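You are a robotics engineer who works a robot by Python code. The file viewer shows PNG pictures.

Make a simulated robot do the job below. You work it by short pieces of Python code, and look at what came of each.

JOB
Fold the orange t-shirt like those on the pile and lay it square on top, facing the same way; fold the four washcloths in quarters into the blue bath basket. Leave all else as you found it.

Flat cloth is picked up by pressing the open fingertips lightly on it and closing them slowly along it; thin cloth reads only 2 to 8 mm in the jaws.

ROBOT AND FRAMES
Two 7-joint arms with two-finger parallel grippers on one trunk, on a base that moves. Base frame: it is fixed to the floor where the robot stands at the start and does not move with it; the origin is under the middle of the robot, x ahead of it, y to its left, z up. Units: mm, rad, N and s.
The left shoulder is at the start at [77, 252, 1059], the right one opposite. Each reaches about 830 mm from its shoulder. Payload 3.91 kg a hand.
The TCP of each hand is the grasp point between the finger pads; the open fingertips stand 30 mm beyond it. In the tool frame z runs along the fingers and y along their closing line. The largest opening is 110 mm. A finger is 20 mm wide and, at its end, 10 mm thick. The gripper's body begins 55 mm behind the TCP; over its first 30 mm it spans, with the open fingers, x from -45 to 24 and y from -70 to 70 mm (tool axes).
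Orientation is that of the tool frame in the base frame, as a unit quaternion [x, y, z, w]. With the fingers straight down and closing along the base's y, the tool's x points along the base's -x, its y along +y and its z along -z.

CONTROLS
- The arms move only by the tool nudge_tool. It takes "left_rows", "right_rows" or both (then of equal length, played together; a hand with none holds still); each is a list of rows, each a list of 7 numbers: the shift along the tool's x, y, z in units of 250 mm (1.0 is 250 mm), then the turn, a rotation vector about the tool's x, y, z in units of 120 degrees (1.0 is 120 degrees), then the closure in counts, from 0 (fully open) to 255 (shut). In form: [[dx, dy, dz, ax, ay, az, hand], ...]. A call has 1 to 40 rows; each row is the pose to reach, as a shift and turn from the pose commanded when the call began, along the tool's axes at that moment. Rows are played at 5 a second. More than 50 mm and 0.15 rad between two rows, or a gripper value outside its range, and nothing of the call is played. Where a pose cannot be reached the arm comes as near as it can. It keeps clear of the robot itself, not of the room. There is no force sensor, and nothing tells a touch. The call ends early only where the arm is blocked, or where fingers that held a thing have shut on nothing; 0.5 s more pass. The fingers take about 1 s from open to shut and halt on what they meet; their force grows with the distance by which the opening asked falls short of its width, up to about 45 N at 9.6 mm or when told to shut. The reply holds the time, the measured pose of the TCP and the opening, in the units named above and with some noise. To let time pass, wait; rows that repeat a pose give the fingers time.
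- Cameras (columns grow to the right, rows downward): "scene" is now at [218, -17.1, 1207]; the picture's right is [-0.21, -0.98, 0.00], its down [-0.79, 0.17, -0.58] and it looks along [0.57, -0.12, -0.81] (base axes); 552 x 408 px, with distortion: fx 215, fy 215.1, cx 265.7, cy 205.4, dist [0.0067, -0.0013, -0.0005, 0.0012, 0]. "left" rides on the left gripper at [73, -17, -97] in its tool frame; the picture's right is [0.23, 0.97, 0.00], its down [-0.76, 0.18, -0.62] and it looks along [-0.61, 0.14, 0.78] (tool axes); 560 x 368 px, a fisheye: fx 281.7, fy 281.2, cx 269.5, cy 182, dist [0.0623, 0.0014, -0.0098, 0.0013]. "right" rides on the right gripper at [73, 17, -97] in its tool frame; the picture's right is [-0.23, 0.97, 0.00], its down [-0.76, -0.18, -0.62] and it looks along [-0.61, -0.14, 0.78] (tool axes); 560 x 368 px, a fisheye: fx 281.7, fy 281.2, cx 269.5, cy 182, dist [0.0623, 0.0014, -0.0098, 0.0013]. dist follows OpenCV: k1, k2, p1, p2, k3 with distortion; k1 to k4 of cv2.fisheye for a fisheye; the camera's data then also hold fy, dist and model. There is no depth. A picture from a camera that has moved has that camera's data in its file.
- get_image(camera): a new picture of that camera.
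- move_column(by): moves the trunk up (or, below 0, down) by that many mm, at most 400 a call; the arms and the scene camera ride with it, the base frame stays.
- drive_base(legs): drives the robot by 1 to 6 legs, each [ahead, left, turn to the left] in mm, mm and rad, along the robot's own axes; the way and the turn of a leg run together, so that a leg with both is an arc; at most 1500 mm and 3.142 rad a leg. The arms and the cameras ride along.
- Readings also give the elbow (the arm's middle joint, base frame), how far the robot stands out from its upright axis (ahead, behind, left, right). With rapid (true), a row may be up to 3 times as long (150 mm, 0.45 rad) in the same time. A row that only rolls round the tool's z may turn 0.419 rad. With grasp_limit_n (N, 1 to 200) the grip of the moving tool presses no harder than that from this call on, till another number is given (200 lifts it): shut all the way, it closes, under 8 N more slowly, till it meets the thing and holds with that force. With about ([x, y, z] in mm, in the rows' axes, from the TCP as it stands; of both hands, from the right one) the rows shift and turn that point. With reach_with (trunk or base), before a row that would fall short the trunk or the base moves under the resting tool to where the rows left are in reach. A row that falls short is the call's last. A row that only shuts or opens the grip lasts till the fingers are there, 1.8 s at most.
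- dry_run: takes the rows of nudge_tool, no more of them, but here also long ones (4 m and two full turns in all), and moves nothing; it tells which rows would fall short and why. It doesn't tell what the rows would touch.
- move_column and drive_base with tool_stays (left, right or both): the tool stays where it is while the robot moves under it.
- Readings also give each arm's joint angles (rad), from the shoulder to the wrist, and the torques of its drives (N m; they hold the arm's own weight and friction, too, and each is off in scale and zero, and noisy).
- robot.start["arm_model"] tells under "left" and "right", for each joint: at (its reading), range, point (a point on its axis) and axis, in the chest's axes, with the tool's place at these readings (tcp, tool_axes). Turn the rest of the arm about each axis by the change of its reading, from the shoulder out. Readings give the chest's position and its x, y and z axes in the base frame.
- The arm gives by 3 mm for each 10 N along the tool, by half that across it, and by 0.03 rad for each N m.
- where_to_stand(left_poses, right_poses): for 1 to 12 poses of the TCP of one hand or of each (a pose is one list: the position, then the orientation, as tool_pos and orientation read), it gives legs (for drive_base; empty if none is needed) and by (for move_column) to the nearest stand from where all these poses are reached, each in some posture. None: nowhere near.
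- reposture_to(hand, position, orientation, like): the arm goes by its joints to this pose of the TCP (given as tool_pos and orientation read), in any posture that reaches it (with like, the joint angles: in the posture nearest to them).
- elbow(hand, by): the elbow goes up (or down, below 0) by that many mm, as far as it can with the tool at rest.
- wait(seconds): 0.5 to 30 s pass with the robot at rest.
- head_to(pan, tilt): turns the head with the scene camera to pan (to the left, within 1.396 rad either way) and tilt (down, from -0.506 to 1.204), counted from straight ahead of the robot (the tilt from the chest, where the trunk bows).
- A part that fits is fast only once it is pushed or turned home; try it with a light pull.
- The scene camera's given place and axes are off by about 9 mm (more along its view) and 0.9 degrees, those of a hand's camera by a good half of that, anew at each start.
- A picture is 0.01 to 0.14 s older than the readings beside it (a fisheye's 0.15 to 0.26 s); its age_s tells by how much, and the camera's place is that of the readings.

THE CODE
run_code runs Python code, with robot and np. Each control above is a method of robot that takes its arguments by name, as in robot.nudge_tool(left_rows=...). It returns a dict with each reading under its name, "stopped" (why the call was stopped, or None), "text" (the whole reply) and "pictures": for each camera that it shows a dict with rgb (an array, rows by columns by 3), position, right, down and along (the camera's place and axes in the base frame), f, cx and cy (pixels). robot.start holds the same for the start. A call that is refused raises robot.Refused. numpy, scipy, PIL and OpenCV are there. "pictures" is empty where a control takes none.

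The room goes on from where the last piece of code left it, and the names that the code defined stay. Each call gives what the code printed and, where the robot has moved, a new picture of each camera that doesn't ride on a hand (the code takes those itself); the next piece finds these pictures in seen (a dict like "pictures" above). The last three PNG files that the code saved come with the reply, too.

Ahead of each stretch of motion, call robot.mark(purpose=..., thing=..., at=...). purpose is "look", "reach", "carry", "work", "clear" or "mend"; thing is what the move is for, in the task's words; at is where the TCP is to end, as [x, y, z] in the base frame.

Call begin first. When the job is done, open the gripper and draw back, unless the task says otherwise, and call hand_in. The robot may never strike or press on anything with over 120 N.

Request:
begin()

```text
The code runs in /workdir/runs/start0.
time_s: 0.0
left_tool_pos: [471.6, 72.8, 1005.4]
left_orientation: [0.0, 1.0, 0.001, 0.001]
left_width: 110.0
left_joint angles: [2.412, 0.429, -1.499, 1.763, -1.29, 1.703, -1.78]
left_joint torques: [18.16, 0.56, 7.81, -0.14, 0.06, -0.09, 0.06]
left_elbow: [379.9, 364.0, 1147.0]
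right_tool_pos: [314.9, -189.0, 972.8]
right_orientation: [0.003, 1.0, 0.003, -0.004]
right_width: 110.0
right_joint angles: [1.915, 0.759, -0.89, 2.475, 1.904, -2.011, 1.744]
right_joint torques: [13.39, 1.14, 4.89, -1.9, 0.02, 0.07, 0.1]
right_elbow: [333.0, -464.1, 1021.1]
trunk travel left (down, up): [-322.0, 192.0]
robot x, y, heading: [-5.3, -0.0, 0.001]
stands out: [520.0, 310.0, 430.0, 540.0]
chest position: [60.5, -0.1, 1069.9]
chest axes: [[0.8441, 0.0, -0.5361], [0.0, 1.0, 0.0], [0.5361, 0.0, 0.8441]]
head pan, tilt: [-0.215, 0.948]
at 0 s; pictures: scene
```

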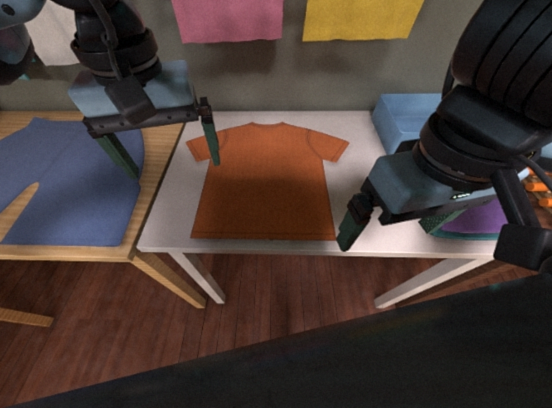

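```python
from PIL import Image
import cv2, json
print(robot.start.keys())
print(robot.start['text'])
print(robot.start['arm_model'])
def save(p,name,s=2):
    im=Image.fromarray(p['rgb']); im=im.resize((im.width*s,im.height*s),Image.LANCZOS); im.save(name)
P={}
for c in ['scene','left','right']:
    r=robot.get_image(camera=c)
    p=r['pictures'][c]; P[c]=p
    print(c,{k:v for k,v in p.items() if k!='rgb'})
    save(p,c+'.png')
```

```text
dict_keys(['stopped', 'text', 'time_s', 'left_tool_pos', 'left_orientation', 'left_width', 'left_joint angles', 'left_joint torques', 'left_elbow', 'right_tool_pos', 'right_orientation', 'right_width', 'right_joint angles', 'right_joint torques', 'right_elbow', 'trunk travel left (down, up)', 'robot x, y, heading', 'stands out', 'chest position', 'chest axes', 'head pan, tilt', 'pictures', 'arm_model'])
time_s: 0.0
left_tool_pos: [471.6, 72.8, 1005.4]
left_orientation: [0.0, 1.0, 0.001, 0.001]
left_width: 110.0
left_joint angles: [2.412, 0.429, -1.499, 1.763, -1.29, 1.703, -1.78]
left_joint torques: [18.16, 0.56, 7.81, -0.14, 0.06, -0.09, 0.06]
left_elbow: [379.9, 364.0, 1147.0]
right_tool_pos: [314.9, -189.0, 972.8]
right_orientation: [0.003, 1.0, 0.003, -0.004]
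right_width: 110.0
right_joint angles: [1.915, 0.759, -0.89, 2.475, 1.904, -2.011, 1.744]
right_joint torques: [13.39, 1.14, 4.89, -1.9, 0.02, 0.07, 0.1]
right_elbow: [333.0, -464.1, 1021.1]
trunk travel left (down, up): [-322.0, 192.0]
robot x, y, heading: [-5.3, -0.0, 0.001]
stands out: [520.0, 310.0, 430.0, 540.0]
chest position: [60.5, -0.1, 1069.9]
chest axes: [[0.8441, 0.0, -0.5361], [0.0, 1.0, 0.0], [0.5361, 0.0, 0.8441]]
head pan, tilt: [-0.215, 0.948]
{'left': {'at': [2.41117, 0.43005, -1.49941, 1.76331, -1.28927, 1.70274, -1.78006], 'range': [[-1.15192, 2.96706], [-0.40143, 2.56563], [-2.56563, 2.56563], [0.03491, 2.51327], [-2.86234, 2.86234], [-2.00713, 2.00713], [-3.00197, 3.00197]], 'point': [[20.0, 182.0, 0.0], [20.0, 252.0, 0.0], [80.5, 293.6, 67.6], [228.5, 363.6, 236.1], [257.9, 275.3, 279.8], [279.7, 72.8, 326.0], [309.2, 72.8, 279.6]], 'axis': [[0.0, -1.0, 0.0], [-0.7449, 0.0, 0.6671], [-0.6064, -0.4169, -0.6771], [0.7629, -0.0648, -0.6433], [-0.1042, 0.9696, -0.2212], [0.825, 0.2085, 0.5253], [-0.537, -0.0009, 0.8436]], 'slides': [False, False, False, False, False, False, False], 'tcp': [381.7, 72.9, 165.7], 'tool_axes': [[-0.8436, -0.0008, -0.537], [-0.0011, 1.0, 0.0003], [0.537, 0.0009, -0.8436]]}, 'right': {'at': [1.9148, 0.75904, -0.89064, 2.4747, 1.90468, -2.00975, 1.74289], 'range': [[-1.15192, 2.96706], [-0.40143, 2.56563], [-2.56563, 2.56563], [0.03491, 2.51327], [-2.86234, 2.86234], [-2.00713, 2.00713], [-3.00197, 3.00197]], 'point': [[20.0, -182.0, 0.0], [20.0, -252.0, 0.0], [88.2, -320.7, 24.4], [256.0, -464.1, 104.6], [240.6, -376.2, 155.4], [166.1, -190.3, 215.1], [195.3, -189.9, 168.5]], 'axis': [[0.0, -1.0, 0.0], [0.3372, 0.0, -0.9414], [0.683, -0.6883, 0.2446], [-0.6697, -0.4563, 0.5859], [-0.3563, 0.8897, 0.2856], [0.8351, 0.1661, 0.5244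], [0.5308, 0.0069, -0.8474]], 'slides': [False, False, False, False, False, False, False], 'tcp': [267.0, -189.0, 54.1], 'tool_axes': [[-0.8475, 0.0052, -0.5308], [0.0007, 1.0, 0.0086], [0.5308, 0.0069, -0.8474]]}}
scene {'position': array([ 218. ,  -17.1, 1207. ]), 'right': array([-0.2133, -0.977 ,  0.    ]), 'down': array([-0.7929,  0.1731, -0.5842]), 'along': array([ 0.5708, -0.1246, -0.8116]), 'f': 215.0, 'cx': 265.7, 'cy': 205.4, 'fy': 215.1, 'dist': array([ 0.0067, -0.0013, -0.0005,  0.0012,  0.    ]), 'model': 'radial', 'age_s': 0.015}
left {'position': array([ 399. ,   55.7, 1102.6]), 'right': array([-0.2278,  0.9738,  0.0022]), 'down': array([0.7612, 0.1766, 0.6239]), 'along': array([ 0.6072,  0.1438, -0.7815]), 'f': 281.7, 'cx': 269.5, 'cy': 182.0, 'fy': 281.2, 'dist': array([ 0.0623,  0.0014, -0.0098,  0.0013]), 'model': 'fisheye', 'age_s': 0.257}
right {'position': array([ 243.1, -172.2, 1071.1]), 'right': array([0.2327, 0.9725, 0.0066]), 'down': array([ 0.7648, -0.1871,  0.6165]), 'along': array([ 0.6008, -0.1384, -0.7873]), 'f': 281.7, 'cx': 269.5, 'cy': 182.0, 'fy': 281.2, 'dist': array([ 0.0623,  0.0014, -0.0098,  0.0013]), 'model': 'fisheye', 'age_s': 0.204}
at 0 s; pictures: scene.png, left.png, right.png
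```

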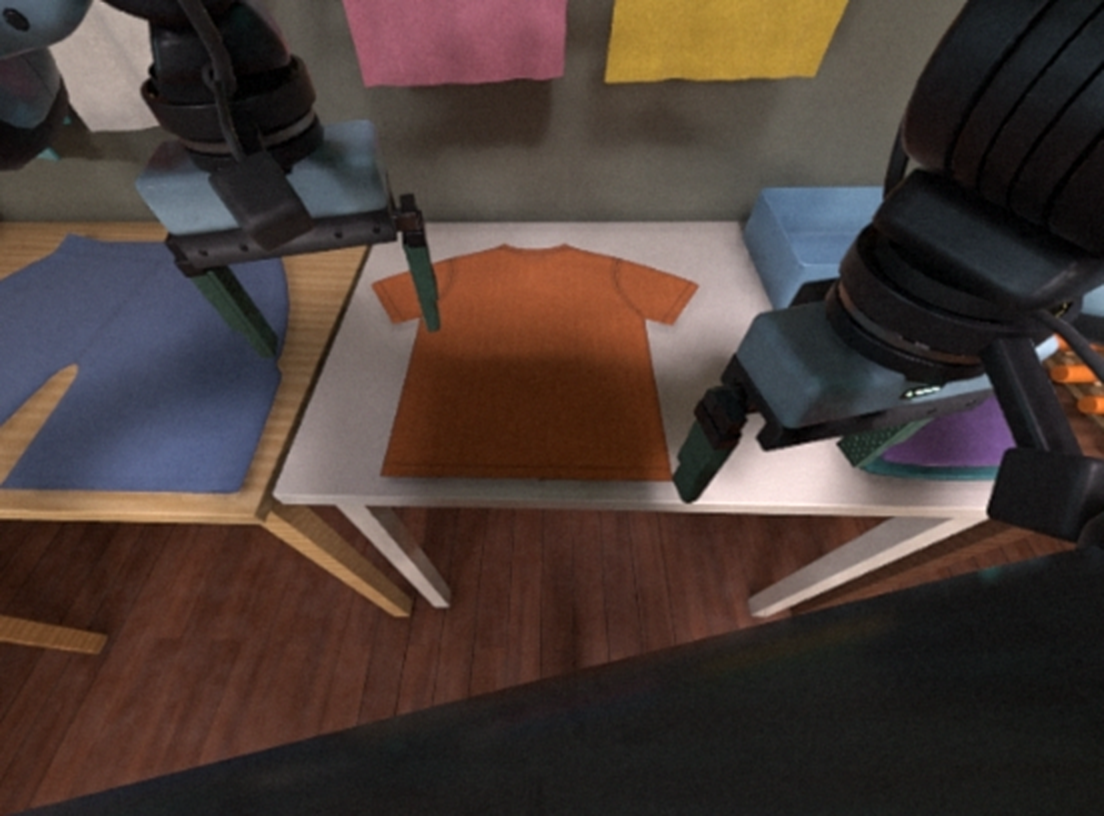

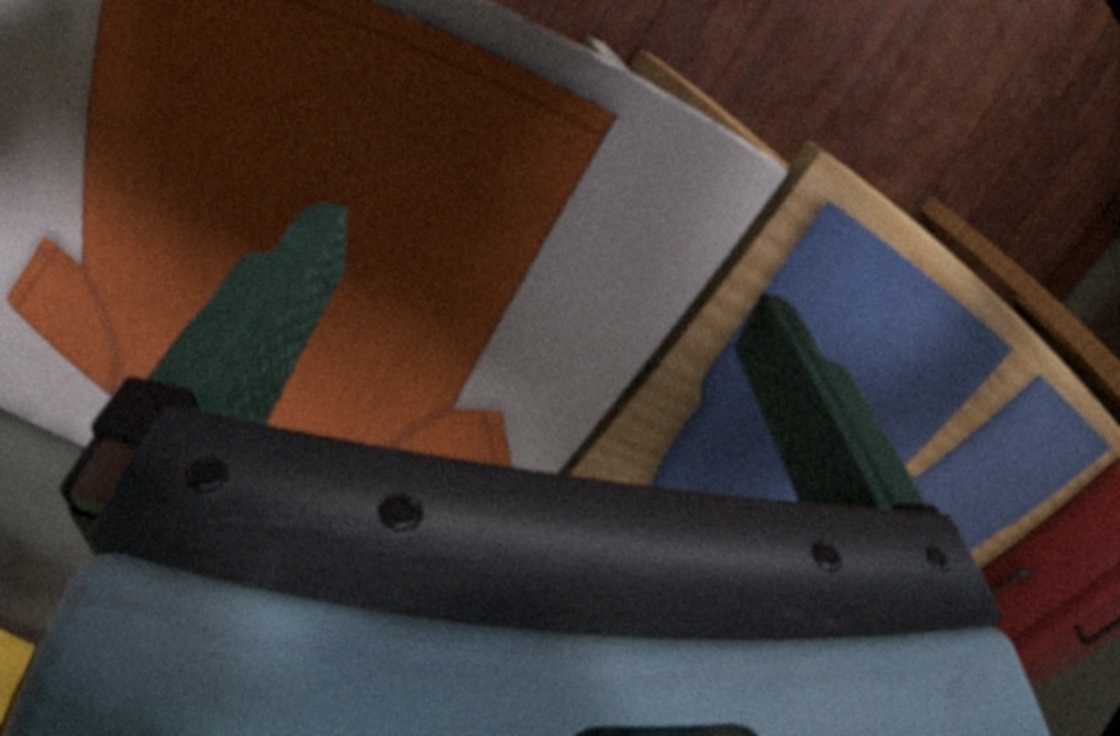

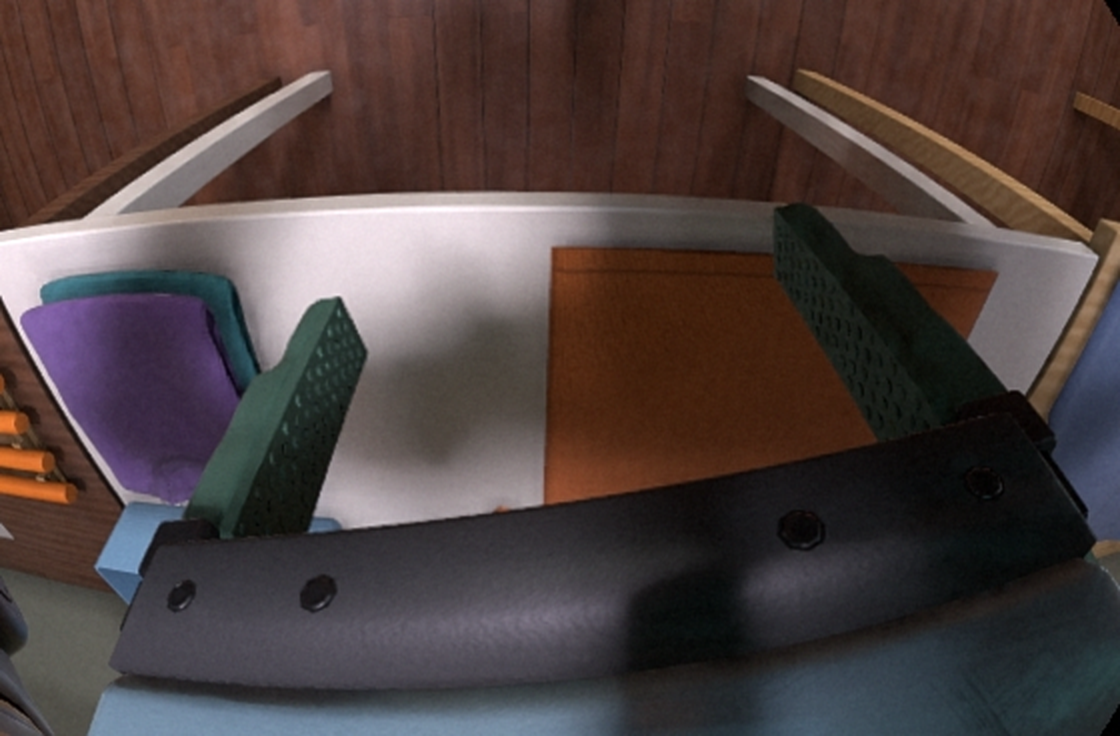

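```python
robot.mark(purpose='look',thing='washcloths',at=[471,73,1005])
r=robot.head_to(pan=-0.215,tilt=0.25)
print(r['text'])
p=robot.get_image(camera='scene')['pictures']['scene']; P['up']=p
print({k:v for k,v in p.items() if k!='rgb'})
save(p,'a.png')
```

```text
time_s: 1.5
left_tool_pos: [471.6, 72.8, 1005.4]
left_orientation: [0.0, 1.0, 0.001, 0.001]
left_width: 110.0
left_joint angles: [2.412, 0.429, -1.499, 1.763, -1.29, 1.703, -1.78]
left_joint torques: [18.21, 0.43, 7.85, -0.23, 0.02, -0.07, 0.02]
left_elbow: [379.9, 364.0, 1147.0]
right_tool_pos: [314.9, -189.0, 972.8]
right_orientation: [0.003, 1.0, 0.003, -0.004]
right_width: 110.0
right_joint angles: [1.915, 0.759, -0.89, 2.475, 1.904, -2.011, 1.744]
right_joint torques: [13.38, 1.13, 4.85, -1.92, 0.04, 0.09, 0.09]
right_elbow: [333.0, -464.1, 1021.1]
trunk travel left (down, up): [-322.0, 192.0]
robot x, y, heading: [-5.3, -0.0, 0.001]
stands out: [520.0, 310.0, 430.0, 540.0]
chest position: [60.5, -0.1, 1069.9]
chest axes: [[0.8441, 0.0, -0.5361], [0.0, 1.0, 0.0], [0.5361, 0.0, 0.8441]]
head pan, tilt: [-0.215, 0.251]
{'position': array([ 242.8,  -22.5, 1274.5]), 'right': array([-0.2133, -0.977 ,  0.    ]), 'down': array([-0.2428,  0.053 , -0.9686]), 'along': array([ 0.9463, -0.2066, -0.2485]), 'f': 215.0, 'cx': 265.7, 'cy': 205.4, 'fy': 215.1, 'dist': array([ 0.0067, -0.0013, -0.0005,  0.0012,  0.    ]), 'model': 'radial', 'age_s': 0.016}
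at 1 s; pictures: scene, a.png
```

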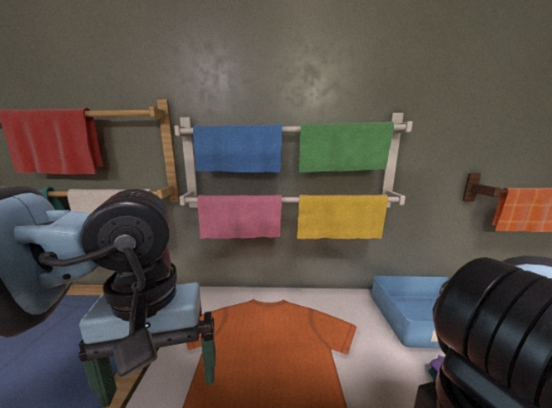

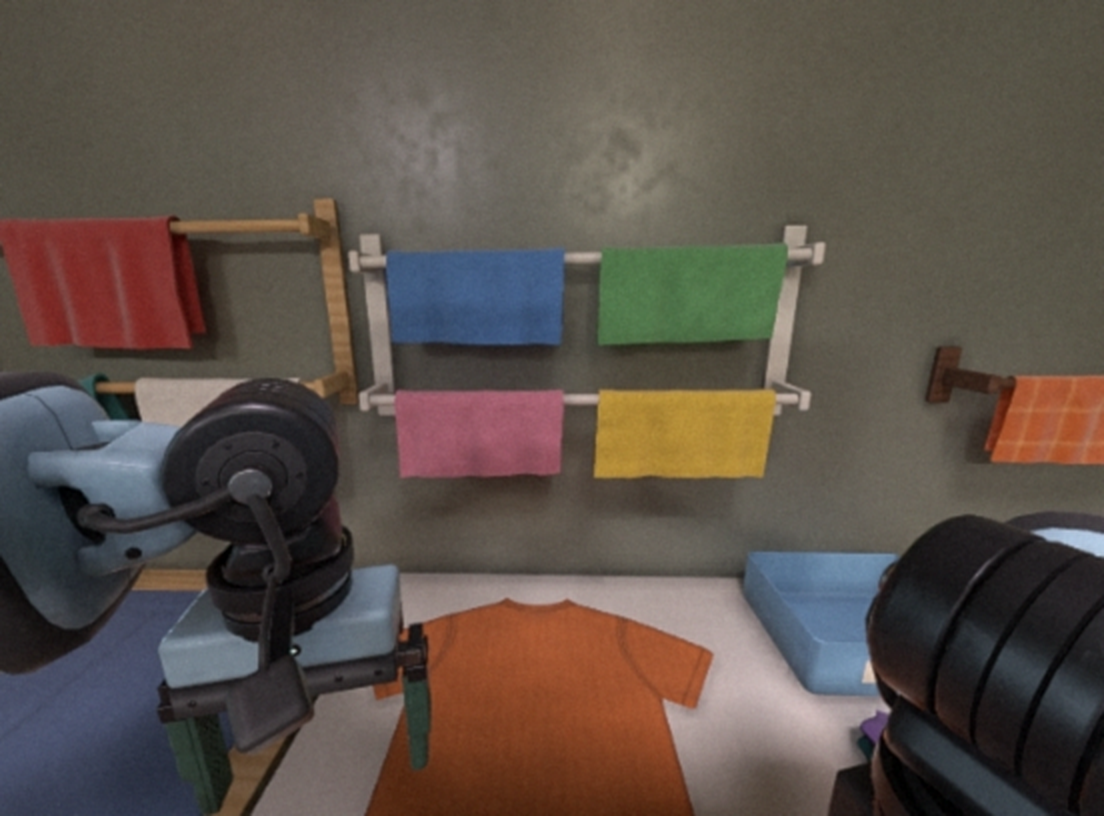

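```python
from scipy.spatial.transform import Rotation as Rot
from scipy.optimize import least_squares
np.set_printoptions(precision=1,suppress=True,linewidth=160)
def Kof(p): return np.array([[p['f'],0,p['cx']],[0,p['fy'],p['cy']],[0,0,1.]])
def Rc(p): 
    M=np.array([p['right'],p['down'],p['along']]).T
    u,s,vt=np.linalg.svd(M); return u@vt
def ray(p,uv):
    uv=np.array(uv,float).reshape(-1,1,2)
    if p['model']=='fisheye': n=cv2.fisheye.undistortPoints(uv,Kof(p),np.array(p['dist'],float).reshape(4,1))
    else: n=cv2.undistortPoints(uv,Kof(p),np.array(p['dist'],float))
    n=n.reshape(-1,2); d=np.c_[n,np.ones(len(n))]@Rc(p).T
    d/=np.linalg.norm(d,axis=1)[:,None]
    return d if len(d)>1 else d[0]
def proj(p,X):
    X=np.array(X,float).reshape(-1,3); c=(X-p['position'])@Rc(p)
    if p['model']=='fisheye':
        r=np.hypot(c[:,0],c[:,1]); th=np.arctan2(r,c[:,2]); k=p['dist']
        td=th*(1+k[0]*th**2+k[1]*th**4+k[2]*th**6+k[3]*th**8)
        uv=np.c_[p['f']*td*c[:,0]/np.maximum(r,1e-9)+p['cx'],p['fy']*td*c[:,1]/np.maximum(r,1e-9)+p['cy']]
    else:
        uv=cv2.projectPoints(c.reshape(-1,1,3),np.zeros(3),np.zeros(3),Kof(p),np.array(p['dist'],float))[0].reshape(-1,2)
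    return uv if len(uv)>1 else uv[0]
def onz(p,uv,z):
    d=ray(p,uv); o=p['position']
    return o+d*((z-o[2])/d[...,2])[...,None]
def tri(obs):
    A=np.zeros((3,3));b=np.zeros(3)
    for p,uv in obs:
        d=ray(p,uv);M=np.eye(3)-np.outer(d,d);A+=M;b+=M@p['position']
    X=np.linalg.solve(A,b)
    return X,[np.round(proj(p,X)-np.array(uv),1) for p,uv in obs]
def crop(p,box,name,s=6,gain=1.0,grid=10):
    x0,y0,x1,y1=box
    im=np.clip(p['rgb'][y0:y1,x0:x1].astype(float)*gain,0,255).astype(np.uint8)
    im=cv2.resize(im,None,fx=s,fy=s,interpolation=cv2.INTER_CUBIC)
    if grid:
        for x in range((x0//grid+1)*grid,x1,grid):
            X=int((x-x0+.5)*s); cv2.line(im,(X,0),(X,8),(255,255,0),1); 
            if x%(2*grid)==0: cv2.putText(im,str(x),(X-12,20),0,0.4,(255,255,0),1)
        for y in range((y0//grid+1)*grid,y1,grid):
            Y=int((y-y0+.5)*s); cv2.line(im,(0,Y),(8,Y),(255,255,0),1); cv2.putText(im,str(y),(10,Y+4),0,0.4,(255,255,0),1)
    Image.fromarray(im).save(name)
h=lambda x,y:(x/2-.25,y/2-.25)
S=P['scene'];L=P['left'];R=P['right'];U=P['up']
print('hem L',tri([(S,h(382,475)),(L,h(616,117)),(R,h(997,272))]))
print('hem R',tri([(S,h(672,481)),(R,h(553,247))]))
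print('tab NL',tri([(S,h(274,494)),(L,h(786,168)),(R,h(1098,256))]))
print('sl R1',tri([(S,h(698,285)),(L,h(8,299)),(U,h(713,652))]))
print('sl R2',tri([(S,h(675,324)),(L,h(47,237)),(U,h(697,708))]))
print('sl L2',tri([(S,h(392,323)),(L,h(502,411))]))
print('pit L',tri([(S,h(419,318)),(L,h(455,408))]))
```

```text
hem L (array([464.4, 107.5, 781.7]), [array([-4.7,  2.3]), array([-7.2, -1.9]), array([-0.9,  2.7])])
hem R (array([ 373.6, -194.4,  814.6]), [array([0.2, 2.9]), array([0.2, 5.5])])
tab NL (array([464.1, 216. , 785.4]), [array([-3.9,  2. ]), array([-6.2, -1.6]), array([0.5, 2.1])])
sl R1 (array([ 726.7, -411.8,  744.1]), [array([0.5, 2.4]), array([-2.4,  4.1]), array([-1.2,  0.6])])
sl R2 (array([ 650. , -336.5,  740.5]), [array([-0.3,  3. ]), array([-3.7,  4.7]), array([-1. ,  0.4])])
sl L2 (array([714.1,  89.7, 773.7]), [array([-2.7,  2. ]), array([-5.7,  1.9])])
pit L (array([752.8,  53.8, 740.8]), [array([-1.9,  2.2]), array([-4.5,  2.5])])
at 1 s; pictures: none, as the robot has not moved
```

```python
def avg(c,n=6):
    ps=[robot.get_image(camera=c)['pictures'][c] for i in range(n)]
    p=dict(ps[-1]); p['rgb']=np.mean([q['rgb'].astype(float) for q in ps],0).round().astype(np.uint8); return p
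R=P['right']=avg('right'); L=P['left']=avg('left'); U=P['up']=avg('scene')
crop(R,(0,120,160,290),'a.png',6,1.5)
crop(U,(170,270,400,408),'b.png',5,1.3)
crop(U,(160,100,430,250),'c.png',4,1.3)
```

```text
at 1 s; pictures: a.png, b.png, c.png
```

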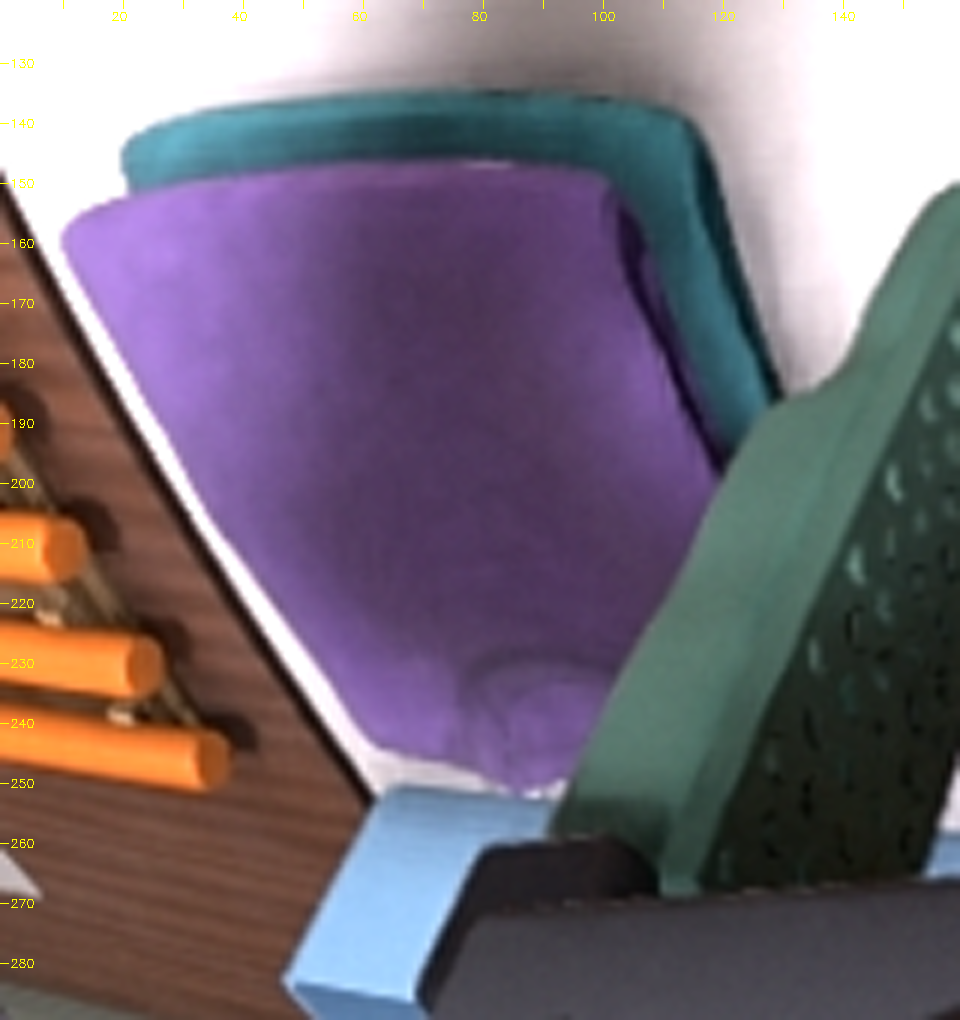

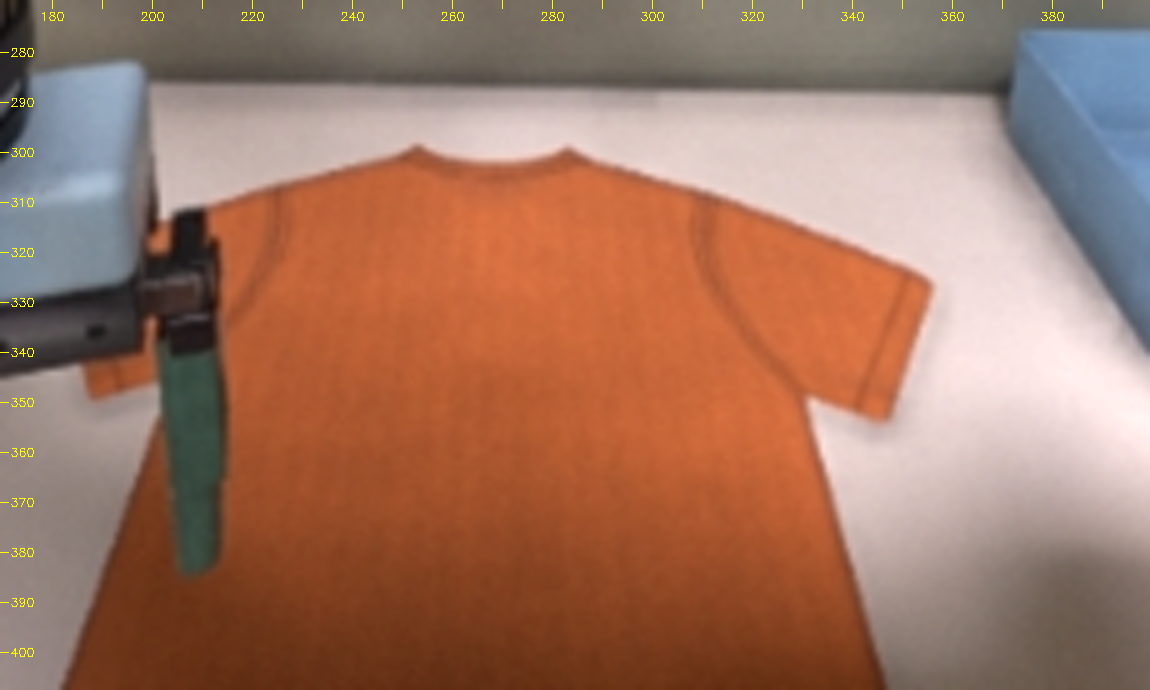

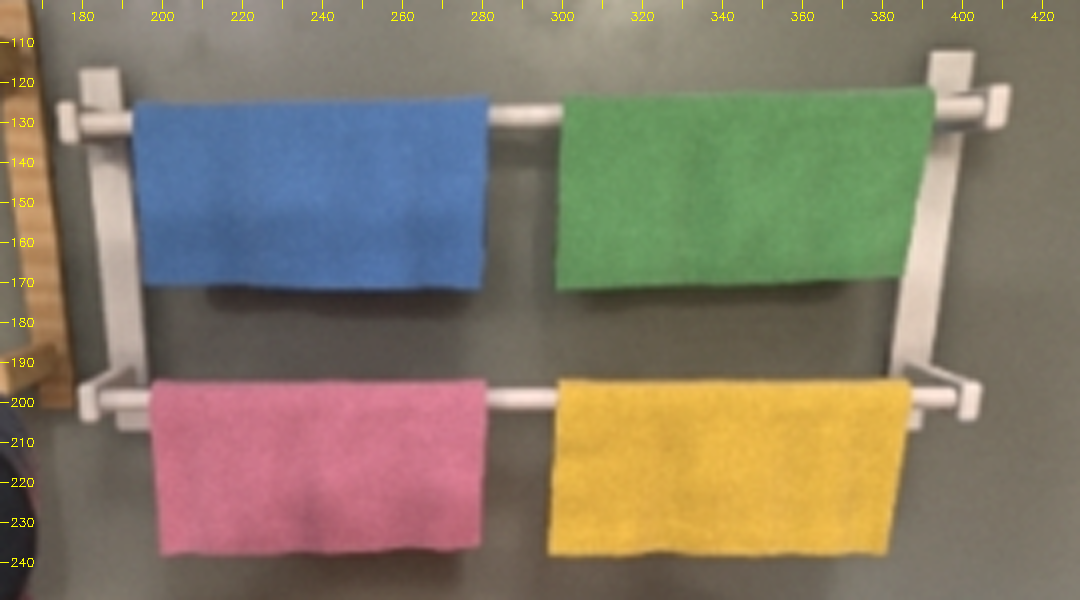

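```python
robot.mark(purpose='look',thing='pile and basket',at=[315,-189,973])
r=robot.head_to(pan=-0.45,tilt=0.75)
S2=P['s2']=avg('scene')
print({k:v for k,v in S2.items() if k!='rgb'})
crop(S2,(0,0,552,408),'a.png',2,1.3,20)
crop(L,(0,0,560,300),'b.png',3,1.8,20)
crop(R,(0,0,560,300),'c.png',3,1.3,20)
```

```text
{'position': array([ 222.5,  -40.1, 1224. ]), 'right': array([-0.4, -0.9,  0. ]), 'down': array([-0.6,  0.3, -0.7]), 'along': array([ 0.7, -0.3, -0.7]), 'f': 215.0, 'cx': 265.7, 'cy': 205.4, 'fy': 215.1, 'dist': array([ 0., -0., -0.,  0.,  0.]), 'model': 'radial', 'age_s': 0.018}
at 3 s; pictures: scene, a.png, b.png, c.png
```

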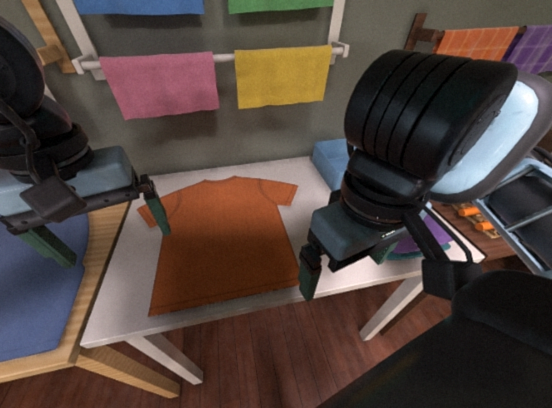

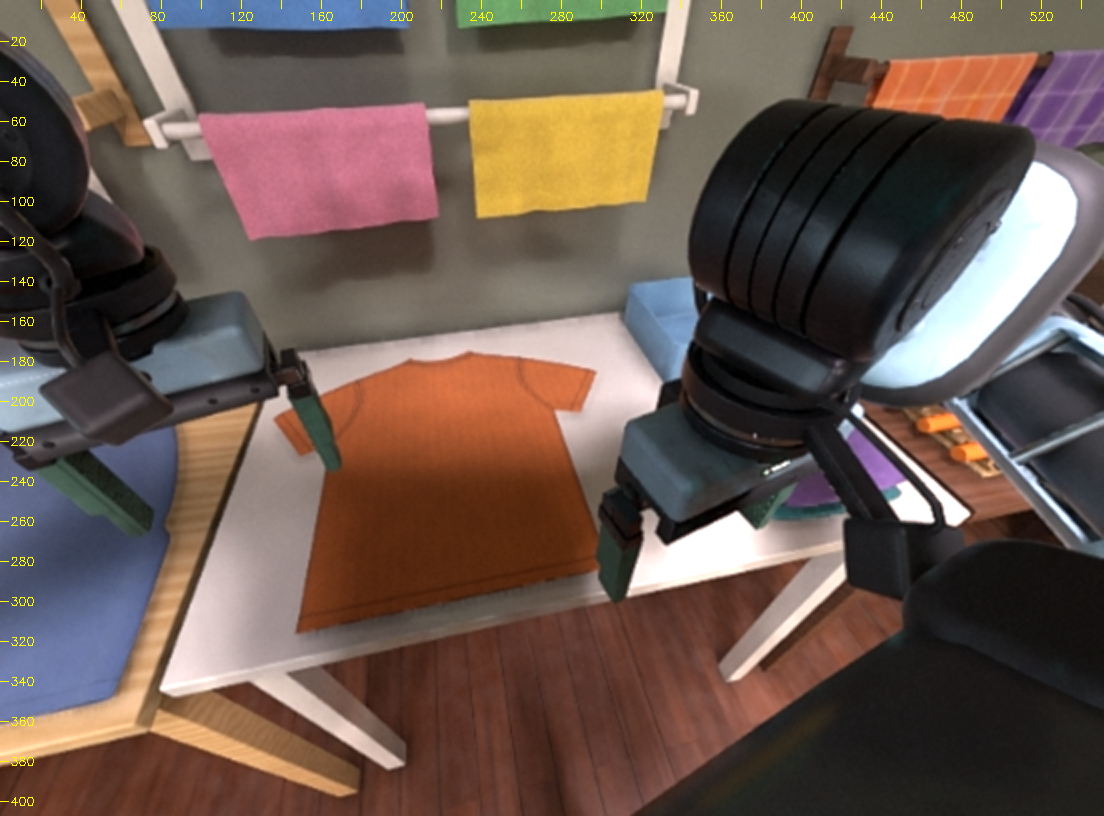

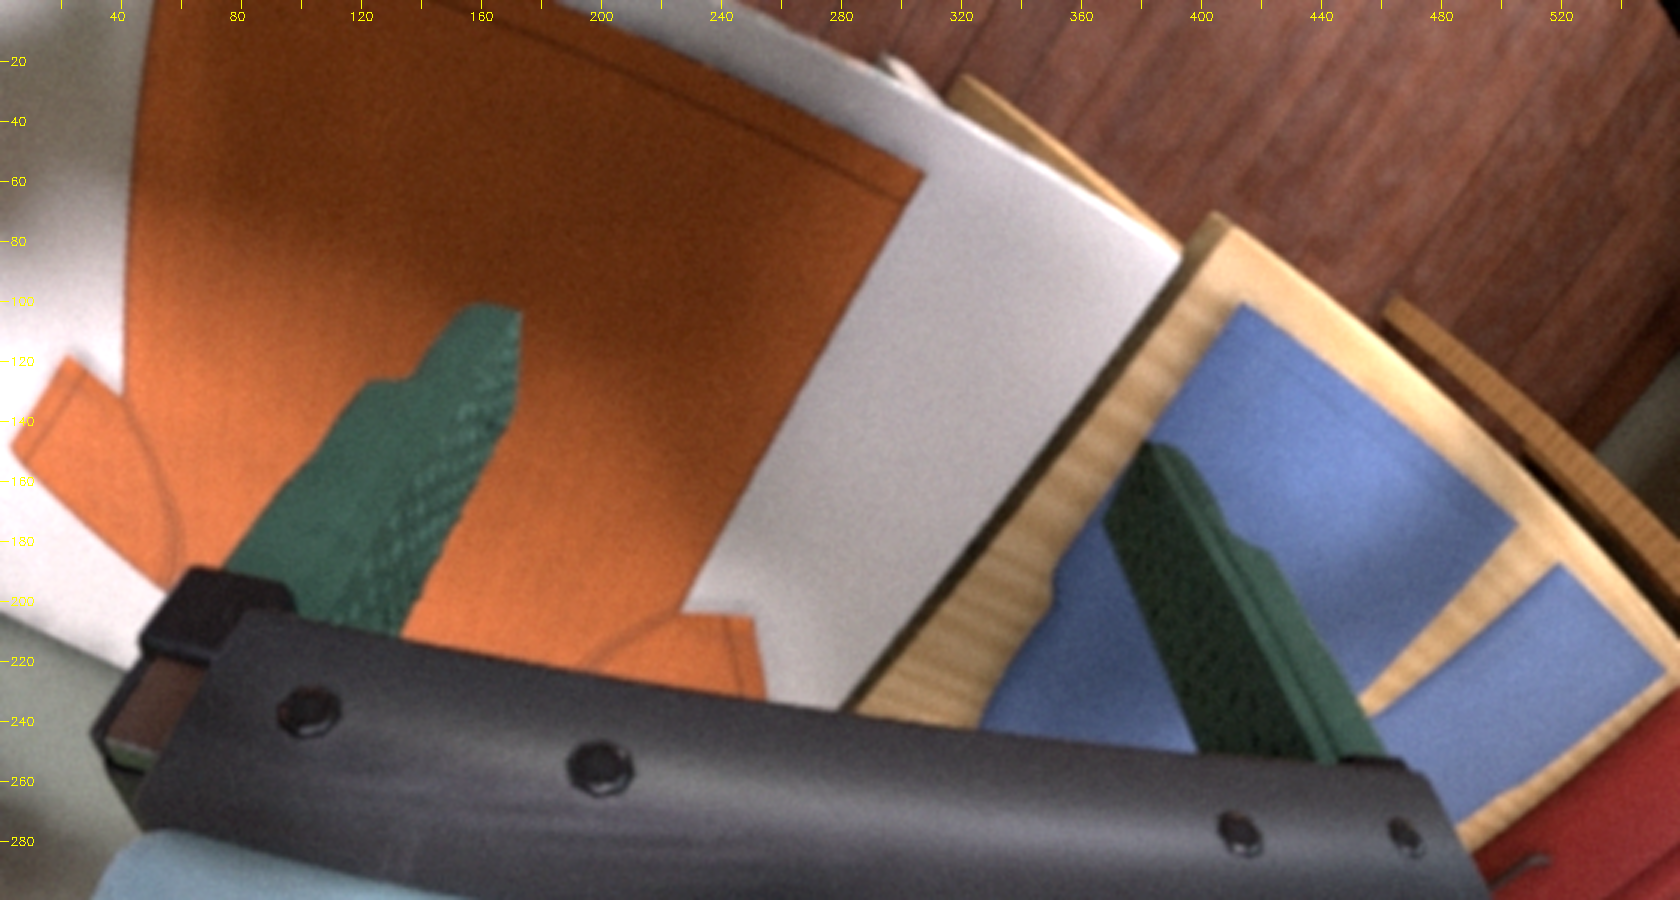

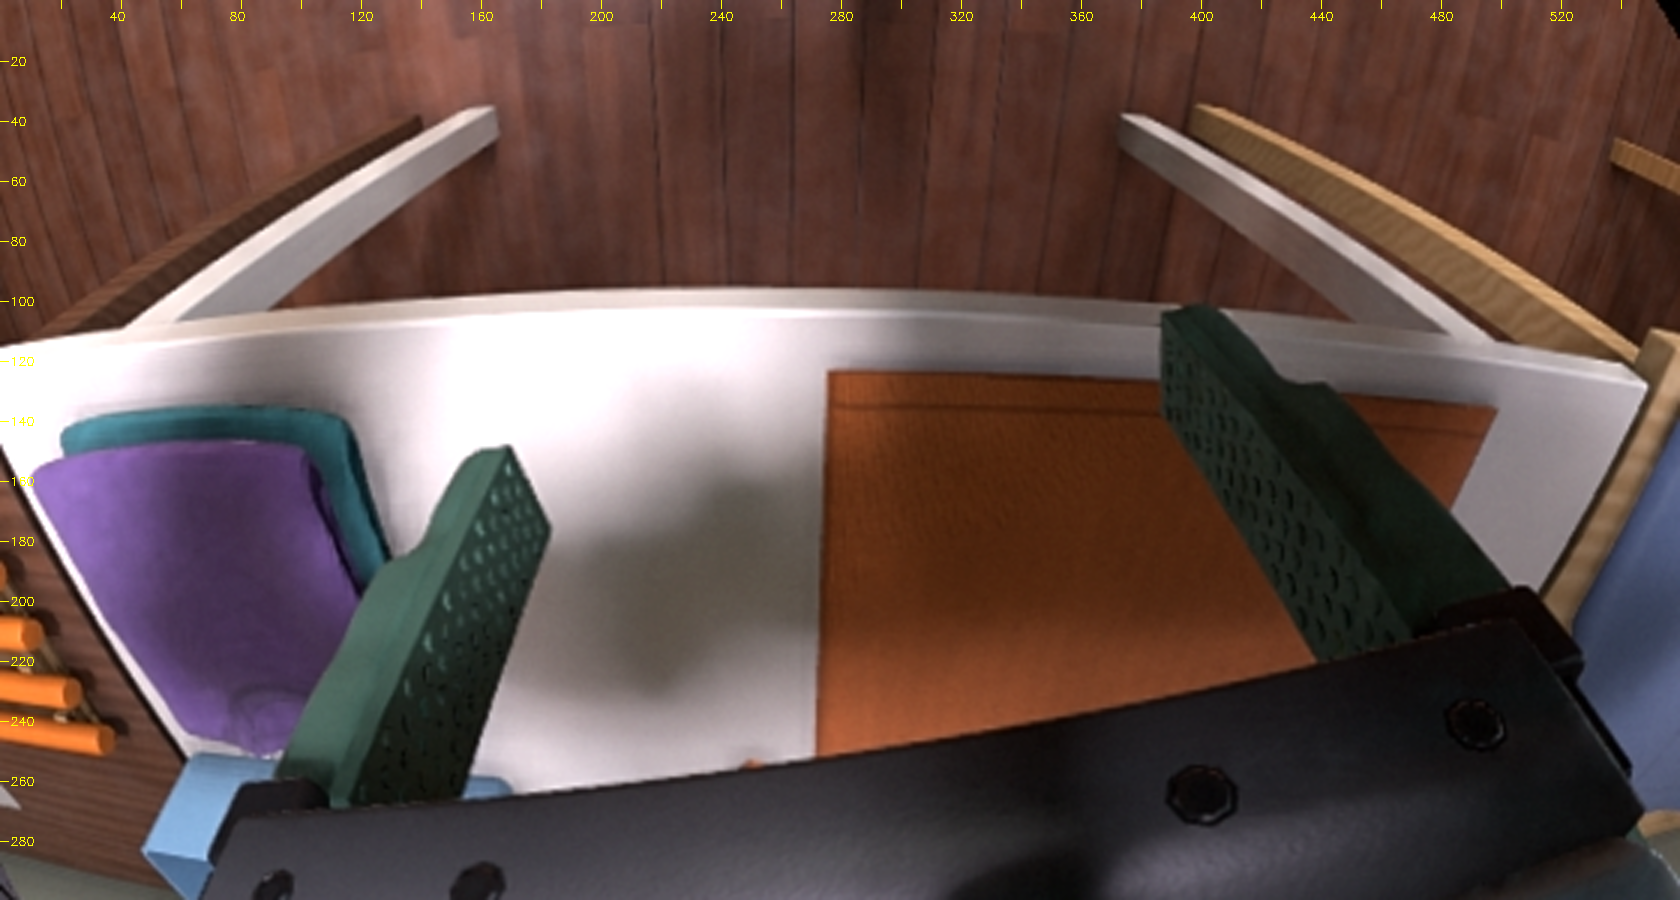

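```python
def state():
    return robot.get_image(camera='scene')
st=state(); print(st.keys())
t3=lambda x,y:(x/3-1/3,y/3-1/3)
for k,c in [('scene','scene'),('up','scene'),('s2','scene'),('left','left'),('right','right')]: P[k]['cam']=c
CAL={c:np.zeros(6) for c in ['scene','left','right']}
def cor(p,cal=None):
    cal=cal or CAL
    e=cal[p['cam']]; M=Rc(p); q=dict(p)
    q['position']=p['position']+M@e[3:]
    M2=M@Rot.from_rotvec(e[:3]).as_matrix()
    q['right'],q['down'],q['along']=M2.T
    return q
cb=lambda x,y:(170+x/5-.4,270+y/5-.4)
cc=lambda x,y:(160+x/4-.375,100+y/4-.375)
# name: (zconstraint, [(view,uv)])
PTS={
'hemL':('T',[('scene',h(382,475)),('left',t3(926,175)),('right',t3(1497,408)),('s2',h(297,632))]),
'hemR':('T',[('scene',h(672,481)),('right',t3(828,371))]),
'tabNL':('T0',[('scene',h(274,493)),('left',t3(1183,260)),('right',t3(1647,385)),('s2',h(161,688))]),
'slR1':('T',[('scene',h(698,285)),('left',t3(10,450)),('up',cb(933,286)),('s2',h(596,372))]),
'slR2':('T',[('scene',h(675,324)),('left',t3(68,355)),('up',cb(889,421)),('s2',h(581,411))]),
'pitR':('T',[('scene',h(646,319)),('left',t3(123,398)),('up',cb(806,396)),('s2',h(556,409))]),
'slL2':('T',[('scene',h(392,323)),('left',t3(753,617)),('up',cb(91,399)),('s2',h(300,455))]),
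'slL1':('T',[('scene',h(372,286)),('s2',h(274,418))]),
'pitL':('T',[('scene',h(419,318)),('left',t3(680,612))]),
'nkL':('T',[('scene',h(504,244)),('up',cb(417,145)),('s2',h(409,359))]),
'nkR':('T',[('scene',h(566,244)),('up',cb(569,148)),('s2',h(470,351))]),
'legL':(0,[('scene',h(449,607)),('right',t3(1120,113)),('s2',h(405,766))]),
'legR':(0,[('scene',h(752,616)),('right',t3(494,106)),('s2',h(731,682))]),
'wleg':(0,[('scene',h(411,616)),('right',t3(1197,103)),('s2',h(357,795))]),
'jeans':(None,[('scene',h(241,491)),('left',t3(1243,302)),('s2',h(114,698))]),
'pinkBL':(None,[('scene',h(364,87)),('up',cc(160,555)),('s2',h(250,240))]),
'pinkBR':(None,[('scene',h(563,77)),('up',cc(480,547)),('s2',h(438,217))]),
'yelBL':(None,[('scene',h(605,82)),('up',cc(548,555)),('s2',h(477,218))]),
'yelBR':(None,[('scene',h(815,76)),('up',cc(887,555)),('s2',h(645,201))]),
'baskFL':(None,[('scene',h(763,187)),('up',cb(1022,31)),('s2',h(629,283))]),
}
def toolT(r,hand):
    return np.array(r[hand+'_tool_pos'],float),Rot.from_quat(r[hand+'_orientation']).as_matrix()
FIX=[]
pr,Rr=toolT(robot.start,'right'); pl,Rl=toolT(robot.start,'left')
for loc,uv in [((10,-55,30),t3(510,447)),((-10,-55,30),t3(550,528)),((10,55,30),t3(1162,312)),((-10,55,30),t3(1162,418))]:
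    FIX.append(('right',uv,pr+Rr@loc,2.5)); print(proj(R,pr+Rr@loc),np.array(uv))
for loc,uv in [((10,-55,30),t3(521,312)),((-10,-55,30),t3(516,418)),((10,55,30),t3(1146,442)),((-10,55,30),t3(1104,522))]:
    FIX.append(('left',uv,pl+Rl@loc,2.5)); print(proj(L,pl+Rl@loc),np.array(uv))
for v in ['scene','up','s2']:
    print(v,[proj(P[v],p_+R_@np.array(l))*2 for p_,R_ in [(pl,Rl),(pr,Rr)] for l in [(0,-60,30),(0,60,30)]])
```

```text
dict_keys(['stopped', 'text', 'taken', 'pictures'])
[166.8 147.3] [169.7 148.7]
[181.  175.5] [183.  175.7]
[371.6 104.6] [387.  103.7]
[372.8 138.4] [387. 139.]
[166.2 104.9] [173.3 103.7]
[165.  138.8] [171.7 139. ]
[371.5 147.5] [381.7 147. ]
[357.3 175.8] [367.7 173.7]
scene [array([422.5, 331.6]), array([256.5, 355.9]), array([829.5, 465.8]), array([665.9, 498.7])]
up [array([405.1, 769.8]), array([197.4, 814.9]), array([ 986.6, 1054.3]), array([ 755.1, 1157.7])]
s2 [array([319.4, 471.5]), array([122.6, 534.8]), array([731.5, 529.2]), array([592.2, 598.4])]
at 3 s; pictures: none, as the robot has not moved
```

```python
FIX+= [('scene',h(433,328),pl+Rl@np.array([0,-60,30]),3),('scene',h(270,353),pl+Rl@np.array([0,60,30]),3),('scene',h(689,497),pr+Rr@np.array([0,60,30]),3),
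 ('up',h(419,765),pl+Rl@np.array([0,-60,30]),3),('s2',h(333,467),pl+Rl@np.array([0,-60,30]),3),('s2',h(143,529),pl+Rl@np.array([0,60,30]),3),('s2',h(615,596),pr+Rr@np.array([0,60,30]),3)]
def BA(PTS,FIX,verbose=True,zT0=760,zprior=None):
    names=list(PTS); cams=['scene','left','right']
    X0=[]
    for n in names:
        zc,obs=PTS[n]
        if zc in('T','T0'): X=onz(cor(P[obs[0][0]]),obs[0][1],zT0)
        elif zc is None: X=tri([(cor(P[v]),uv) for v,uv in obs])[0]
        else: X=onz(cor(P[obs[0][0]]),obs[0][1],zc)
        X0.append(X)
    x0=np.r_[np.concatenate([CAL[c] for c in cams]),zT0,np.ravel(X0)]
    def res(x,det=False):
        cal={c:x[6*i:6*i+6] for i,c in enumerate(cams)}; zT=x[18]; X=x[19:].reshape(-1,3); out=[];D={}
        V={}
        def view(v):
            if v not in V: V[v]=cor(P[v],cal)
            return V[v]
        for c in cams:
            k=1 if c=='scene' else .6
            out+=list(cal[c][:3]/(0.010*k))+list(cal[c][3:]/(np.array([6,6,9])*k))
        if zprior: out.append((zT-zprior[0])/zprior[1])
        for n,Xi in zip(names,X):
            zc,obs=PTS[n]
            if zc=='T': out.append((Xi[2]-zT-3)/1.)
            elif zc=='T0': out.append((Xi[2]-zT)/1.)
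            elif zc is not None: out.append((Xi[2]-zc)/2)
            D[n]=[]
            for v,uv in obs:
                e=proj(view(v),Xi)-uv; out+=list(e/0.8); D[n].append(e)
        D['fix']=[]
        for v,uv,Xf,s in FIX:
            e=proj(view(v),Xf)-uv; out+=list(e/s); D['fix'].append(e)
        return (D if det else np.array(out))
    s=least_squares(res,x0,loss='soft_l1',f_scale=2,x_scale='jac')
    cov=np.linalg.inv(s.jac.T@s.jac)
    for i,c in enumerate(cams): CAL[c]=s.x[6*i:6*i+6]; print(c,np.degrees(CAL[c][:3]).round(2).tolist(),CAL[c][3:])
    print('zT',s.x[18],np.sqrt(cov[18,18]),'cost',s.cost)
    D=res(s.x,True); X=dict(zip(names,s.x[19:].reshape(-1,3)))
    if verbose:
        for n in names: print(n,X[n],np.array(D[n]).round(1).tolist())
        print(np.array(D['fix']).round(1).tolist())
    return X,s.x[18]
X,zT=BA(PTS,FIX)
```

```text
scene [-0.62, -0.81, 0.38] [-4.6  3.4  0.9]
left [-0.33, -0.06, 0.16] [-4.8 -0.8  3.7]
right [-0.32, 0.12, -0.17] [-4.7 -1.5  6.8]
zT 761.3217735479528 2.747813156079171 cost 25.00312256368626
hemL [471.8 115.4 764.4] [[-0.3, 0.1], [-0.2, 0.0], [-0.1, 0.4], [0.0, 0.5]]
hemR [ 392.8 -202.8  764.3] [[-0.0, 0.3], [-0.0, 0.1]]
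tabNL [476.5 234.8 761.3] [[-0.0, 0.3], [-0.7, 0.4], [0.6, -0.0], [0.1, 0.4]]
slR1 [ 698.  -375.1  764.5] [[0.6, 0.0], [0.6, -0.4], [-0.2, -0.5], [0.1, -0.2]]
slR2 [ 625.2 -302.9  764.3] [[-0.5, 0.3], [-0.3, 0.2], [0.2, -0.1], [-0.1, 0.2]]
pitR [ 646.8 -268.6  764.2] [[-0.0, -0.3], [-0.3, -0.2], [0.1, -0.1], [-0.8, 0.3]]
slL2 [721.3  95.2 764.4] [[0.6, 0.0], [0.4, 0.6], [0.5, 0.3], [-0.1, 0.4]]
slL1 [817.6 125.5 764.3] [[0.1, -0.7], [0.0, 0.6]]
pitL [725.1  55.2 764.3] [[0.7, -0.5], [0.4, -0.1]]
nkL [877.9 -98.  764.3] [[-0.0, -0.4], [-0.0, 0.4], [0.0, -0.1]]
nkR [ 852.5 -201.8  764.3] [[-0.0, -0.3], [0.4, 0.4], [-0.5, -0.1]]
legL [487.2 169.5  -0. ] [[-0.0, 0.3], [0.2, -0.0], [0.2, -0.3]]
legR [ 301.3 -585.3    0.1] [[0.6, 0.5], [-0.4, 0.5], [-1.5, 0.5]]
wleg [485.7 272.7   0.1] [[-1.1, 0.8], [-0.1, -0.3], [0.3, -0.9]]
jeans [483.  267.9 768.8] [[-0.5, 0.3], [0.0, -0.1], [0.2, -0.3]]
pinkBL [922.   64.3 989.1] [[0.3, 0.1], [0.2, -0.2], [-0.4, 0.1]]
pinkBR [ 848.5 -183.9 1002.2] [[-0.2, -0.1], [-0.1, 0.1], [0.3, 0.0]]
yelBL [ 834.5 -235.5  996.7] [[0.0, 0.0], [0.1, -0.0], [-0.1, 0.0]]
yelBR [ 758.8 -472.1 1005.4] [[0.1, 0.0], [-0.4, 0.2], [0.4, -0.1]]
baskFL [ 795.1 -495.7  852.7] [[0.1, -0.2], [-0.4, 0.0], [0.4, 0.3]]
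[[0.3, -2.1], [1.7, 0.4], [-1.6, -0.3], [-1.6, -0.5], [-0.6, -1.1], [-0.5, -1.4], [0.8, -0.5], [-0.2, 1.5], [0.7, -2.2], [0.1, -1.9], [-4.1, -4.0], [1.5, -3.5], [0.3, -1.6], [-0.4, -1.2], [-4.0, -3.6]]
at 3 s; pictures: none, as the robot has not moved
```

```python
TH=-0.243
def setTH(t):
    global TH,RT
    TH=t; RT=Rot.from_euler('z',TH).as_matrix()
setTH(TH)
def W(t): return np.array(t,float)@RT.T   # table->base
def T(w): return np.array(w,float)@RT
def ortho(p,z,name,ur=(350,1000),vr=(-800,400),s=1.0,gain=1.2,marks=(),grid=50,ret=False):
    p=cor(p)
    us=np.arange(ur[1],ur[0],-1/s); vs=np.arange(vr[1],vr[0],-1/s)
    V,Uu=np.meshgrid(vs,us); Xw=W(np.c_[Uu.ravel(),V.ravel(),np.full(Uu.size,z)])
    uv=proj(p,Xw).astype(np.float32); uv[((Xw-p['position'])@p['along'])<10]=-10
    im=cv2.remap(p['rgb'],uv[:,0].reshape(Uu.shape),uv[:,1].reshape(Uu.shape),cv2.INTER_CUBIC)
    im=np.clip(im*float(gain),0,255).astype(np.uint8)
    if ret: return im
    ov=im.copy()
    for u in range(int(np.ceil(ur[0]/grid))*grid,int(ur[1]),grid):
        y=int((ur[1]-u)*s); cv2.line(ov,(0,y),(im.shape[1],y),(0,255,255),1)
    for v in range(int(np.ceil(vr[0]/grid))*grid,int(vr[1]),grid):
        x=int((vr[1]-v)*s); cv2.line(ov,(x,0),(x,im.shape[0]),(0,255,255),1)
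    im=cv2.addWeighted(im,.8,ov,.2,0)
    for u in range(int(np.ceil(ur[0]/grid))*grid,int(ur[1]),grid): cv2.putText(im,str(u),(2,int((ur[1]-u)*s)+4),0,.4,(255,255,0),1)
    for v in range(int(np.ceil(vr[0]/grid))*grid,int(vr[1]),grid): cv2.putText(im,str(v),(int((vr[1]-v)*s)-14,12),0,.4,(255,255,0),1)
    for m in marks: cv2.circle(im,(int((vr[1]-m[1])*s),int((ur[1]-m[0])*s)),4,(255,0,255),1)
    Image.fromarray(im).save(name)
for n in X: print(n,T(X[n]))
ortho(S,763,'a.png'); ortho(R,763,'b.png'); ortho(R,795,'c.png',ur=(350,800),vr=(-700,-250),s=2,gain=1.5)
```

```text
hemL [430.1 225.5 764.4]
hemR [ 430.1 -102.3  764.3]
tabNL [406.  342.5 761.3]
slR1 [ 767.7 -196.2  764.5]
slR2 [ 679.7 -143.6  764.3]
pitR [ 692.4 -105.1  764.2]
slL2 [677.2 265.9 764.4]
slL1 [763.4 318.5 764.3]
pitL [690.5 228.  764.3]
nkL [875.7 116.1 764.3]
nkR [876.    9.2 764.3]
legL [432.1 281.8  -0. ]
legR [ 433.3 -495.6    0.1]
wleg [405.8 381.6   0.1]
jeans [404.4 376.2 768.8]
pinkBL [879.5 284.3 989.1]
pinkBR [ 867.8   25.6 1002.2]
yelBL [866.6 -27.8 996.7]
yelBR [ 850.1 -275.7 1005.4]
baskFL [ 891.  -289.8  852.7]
at 3 s; pictures: a.png, b.png, c.png
```

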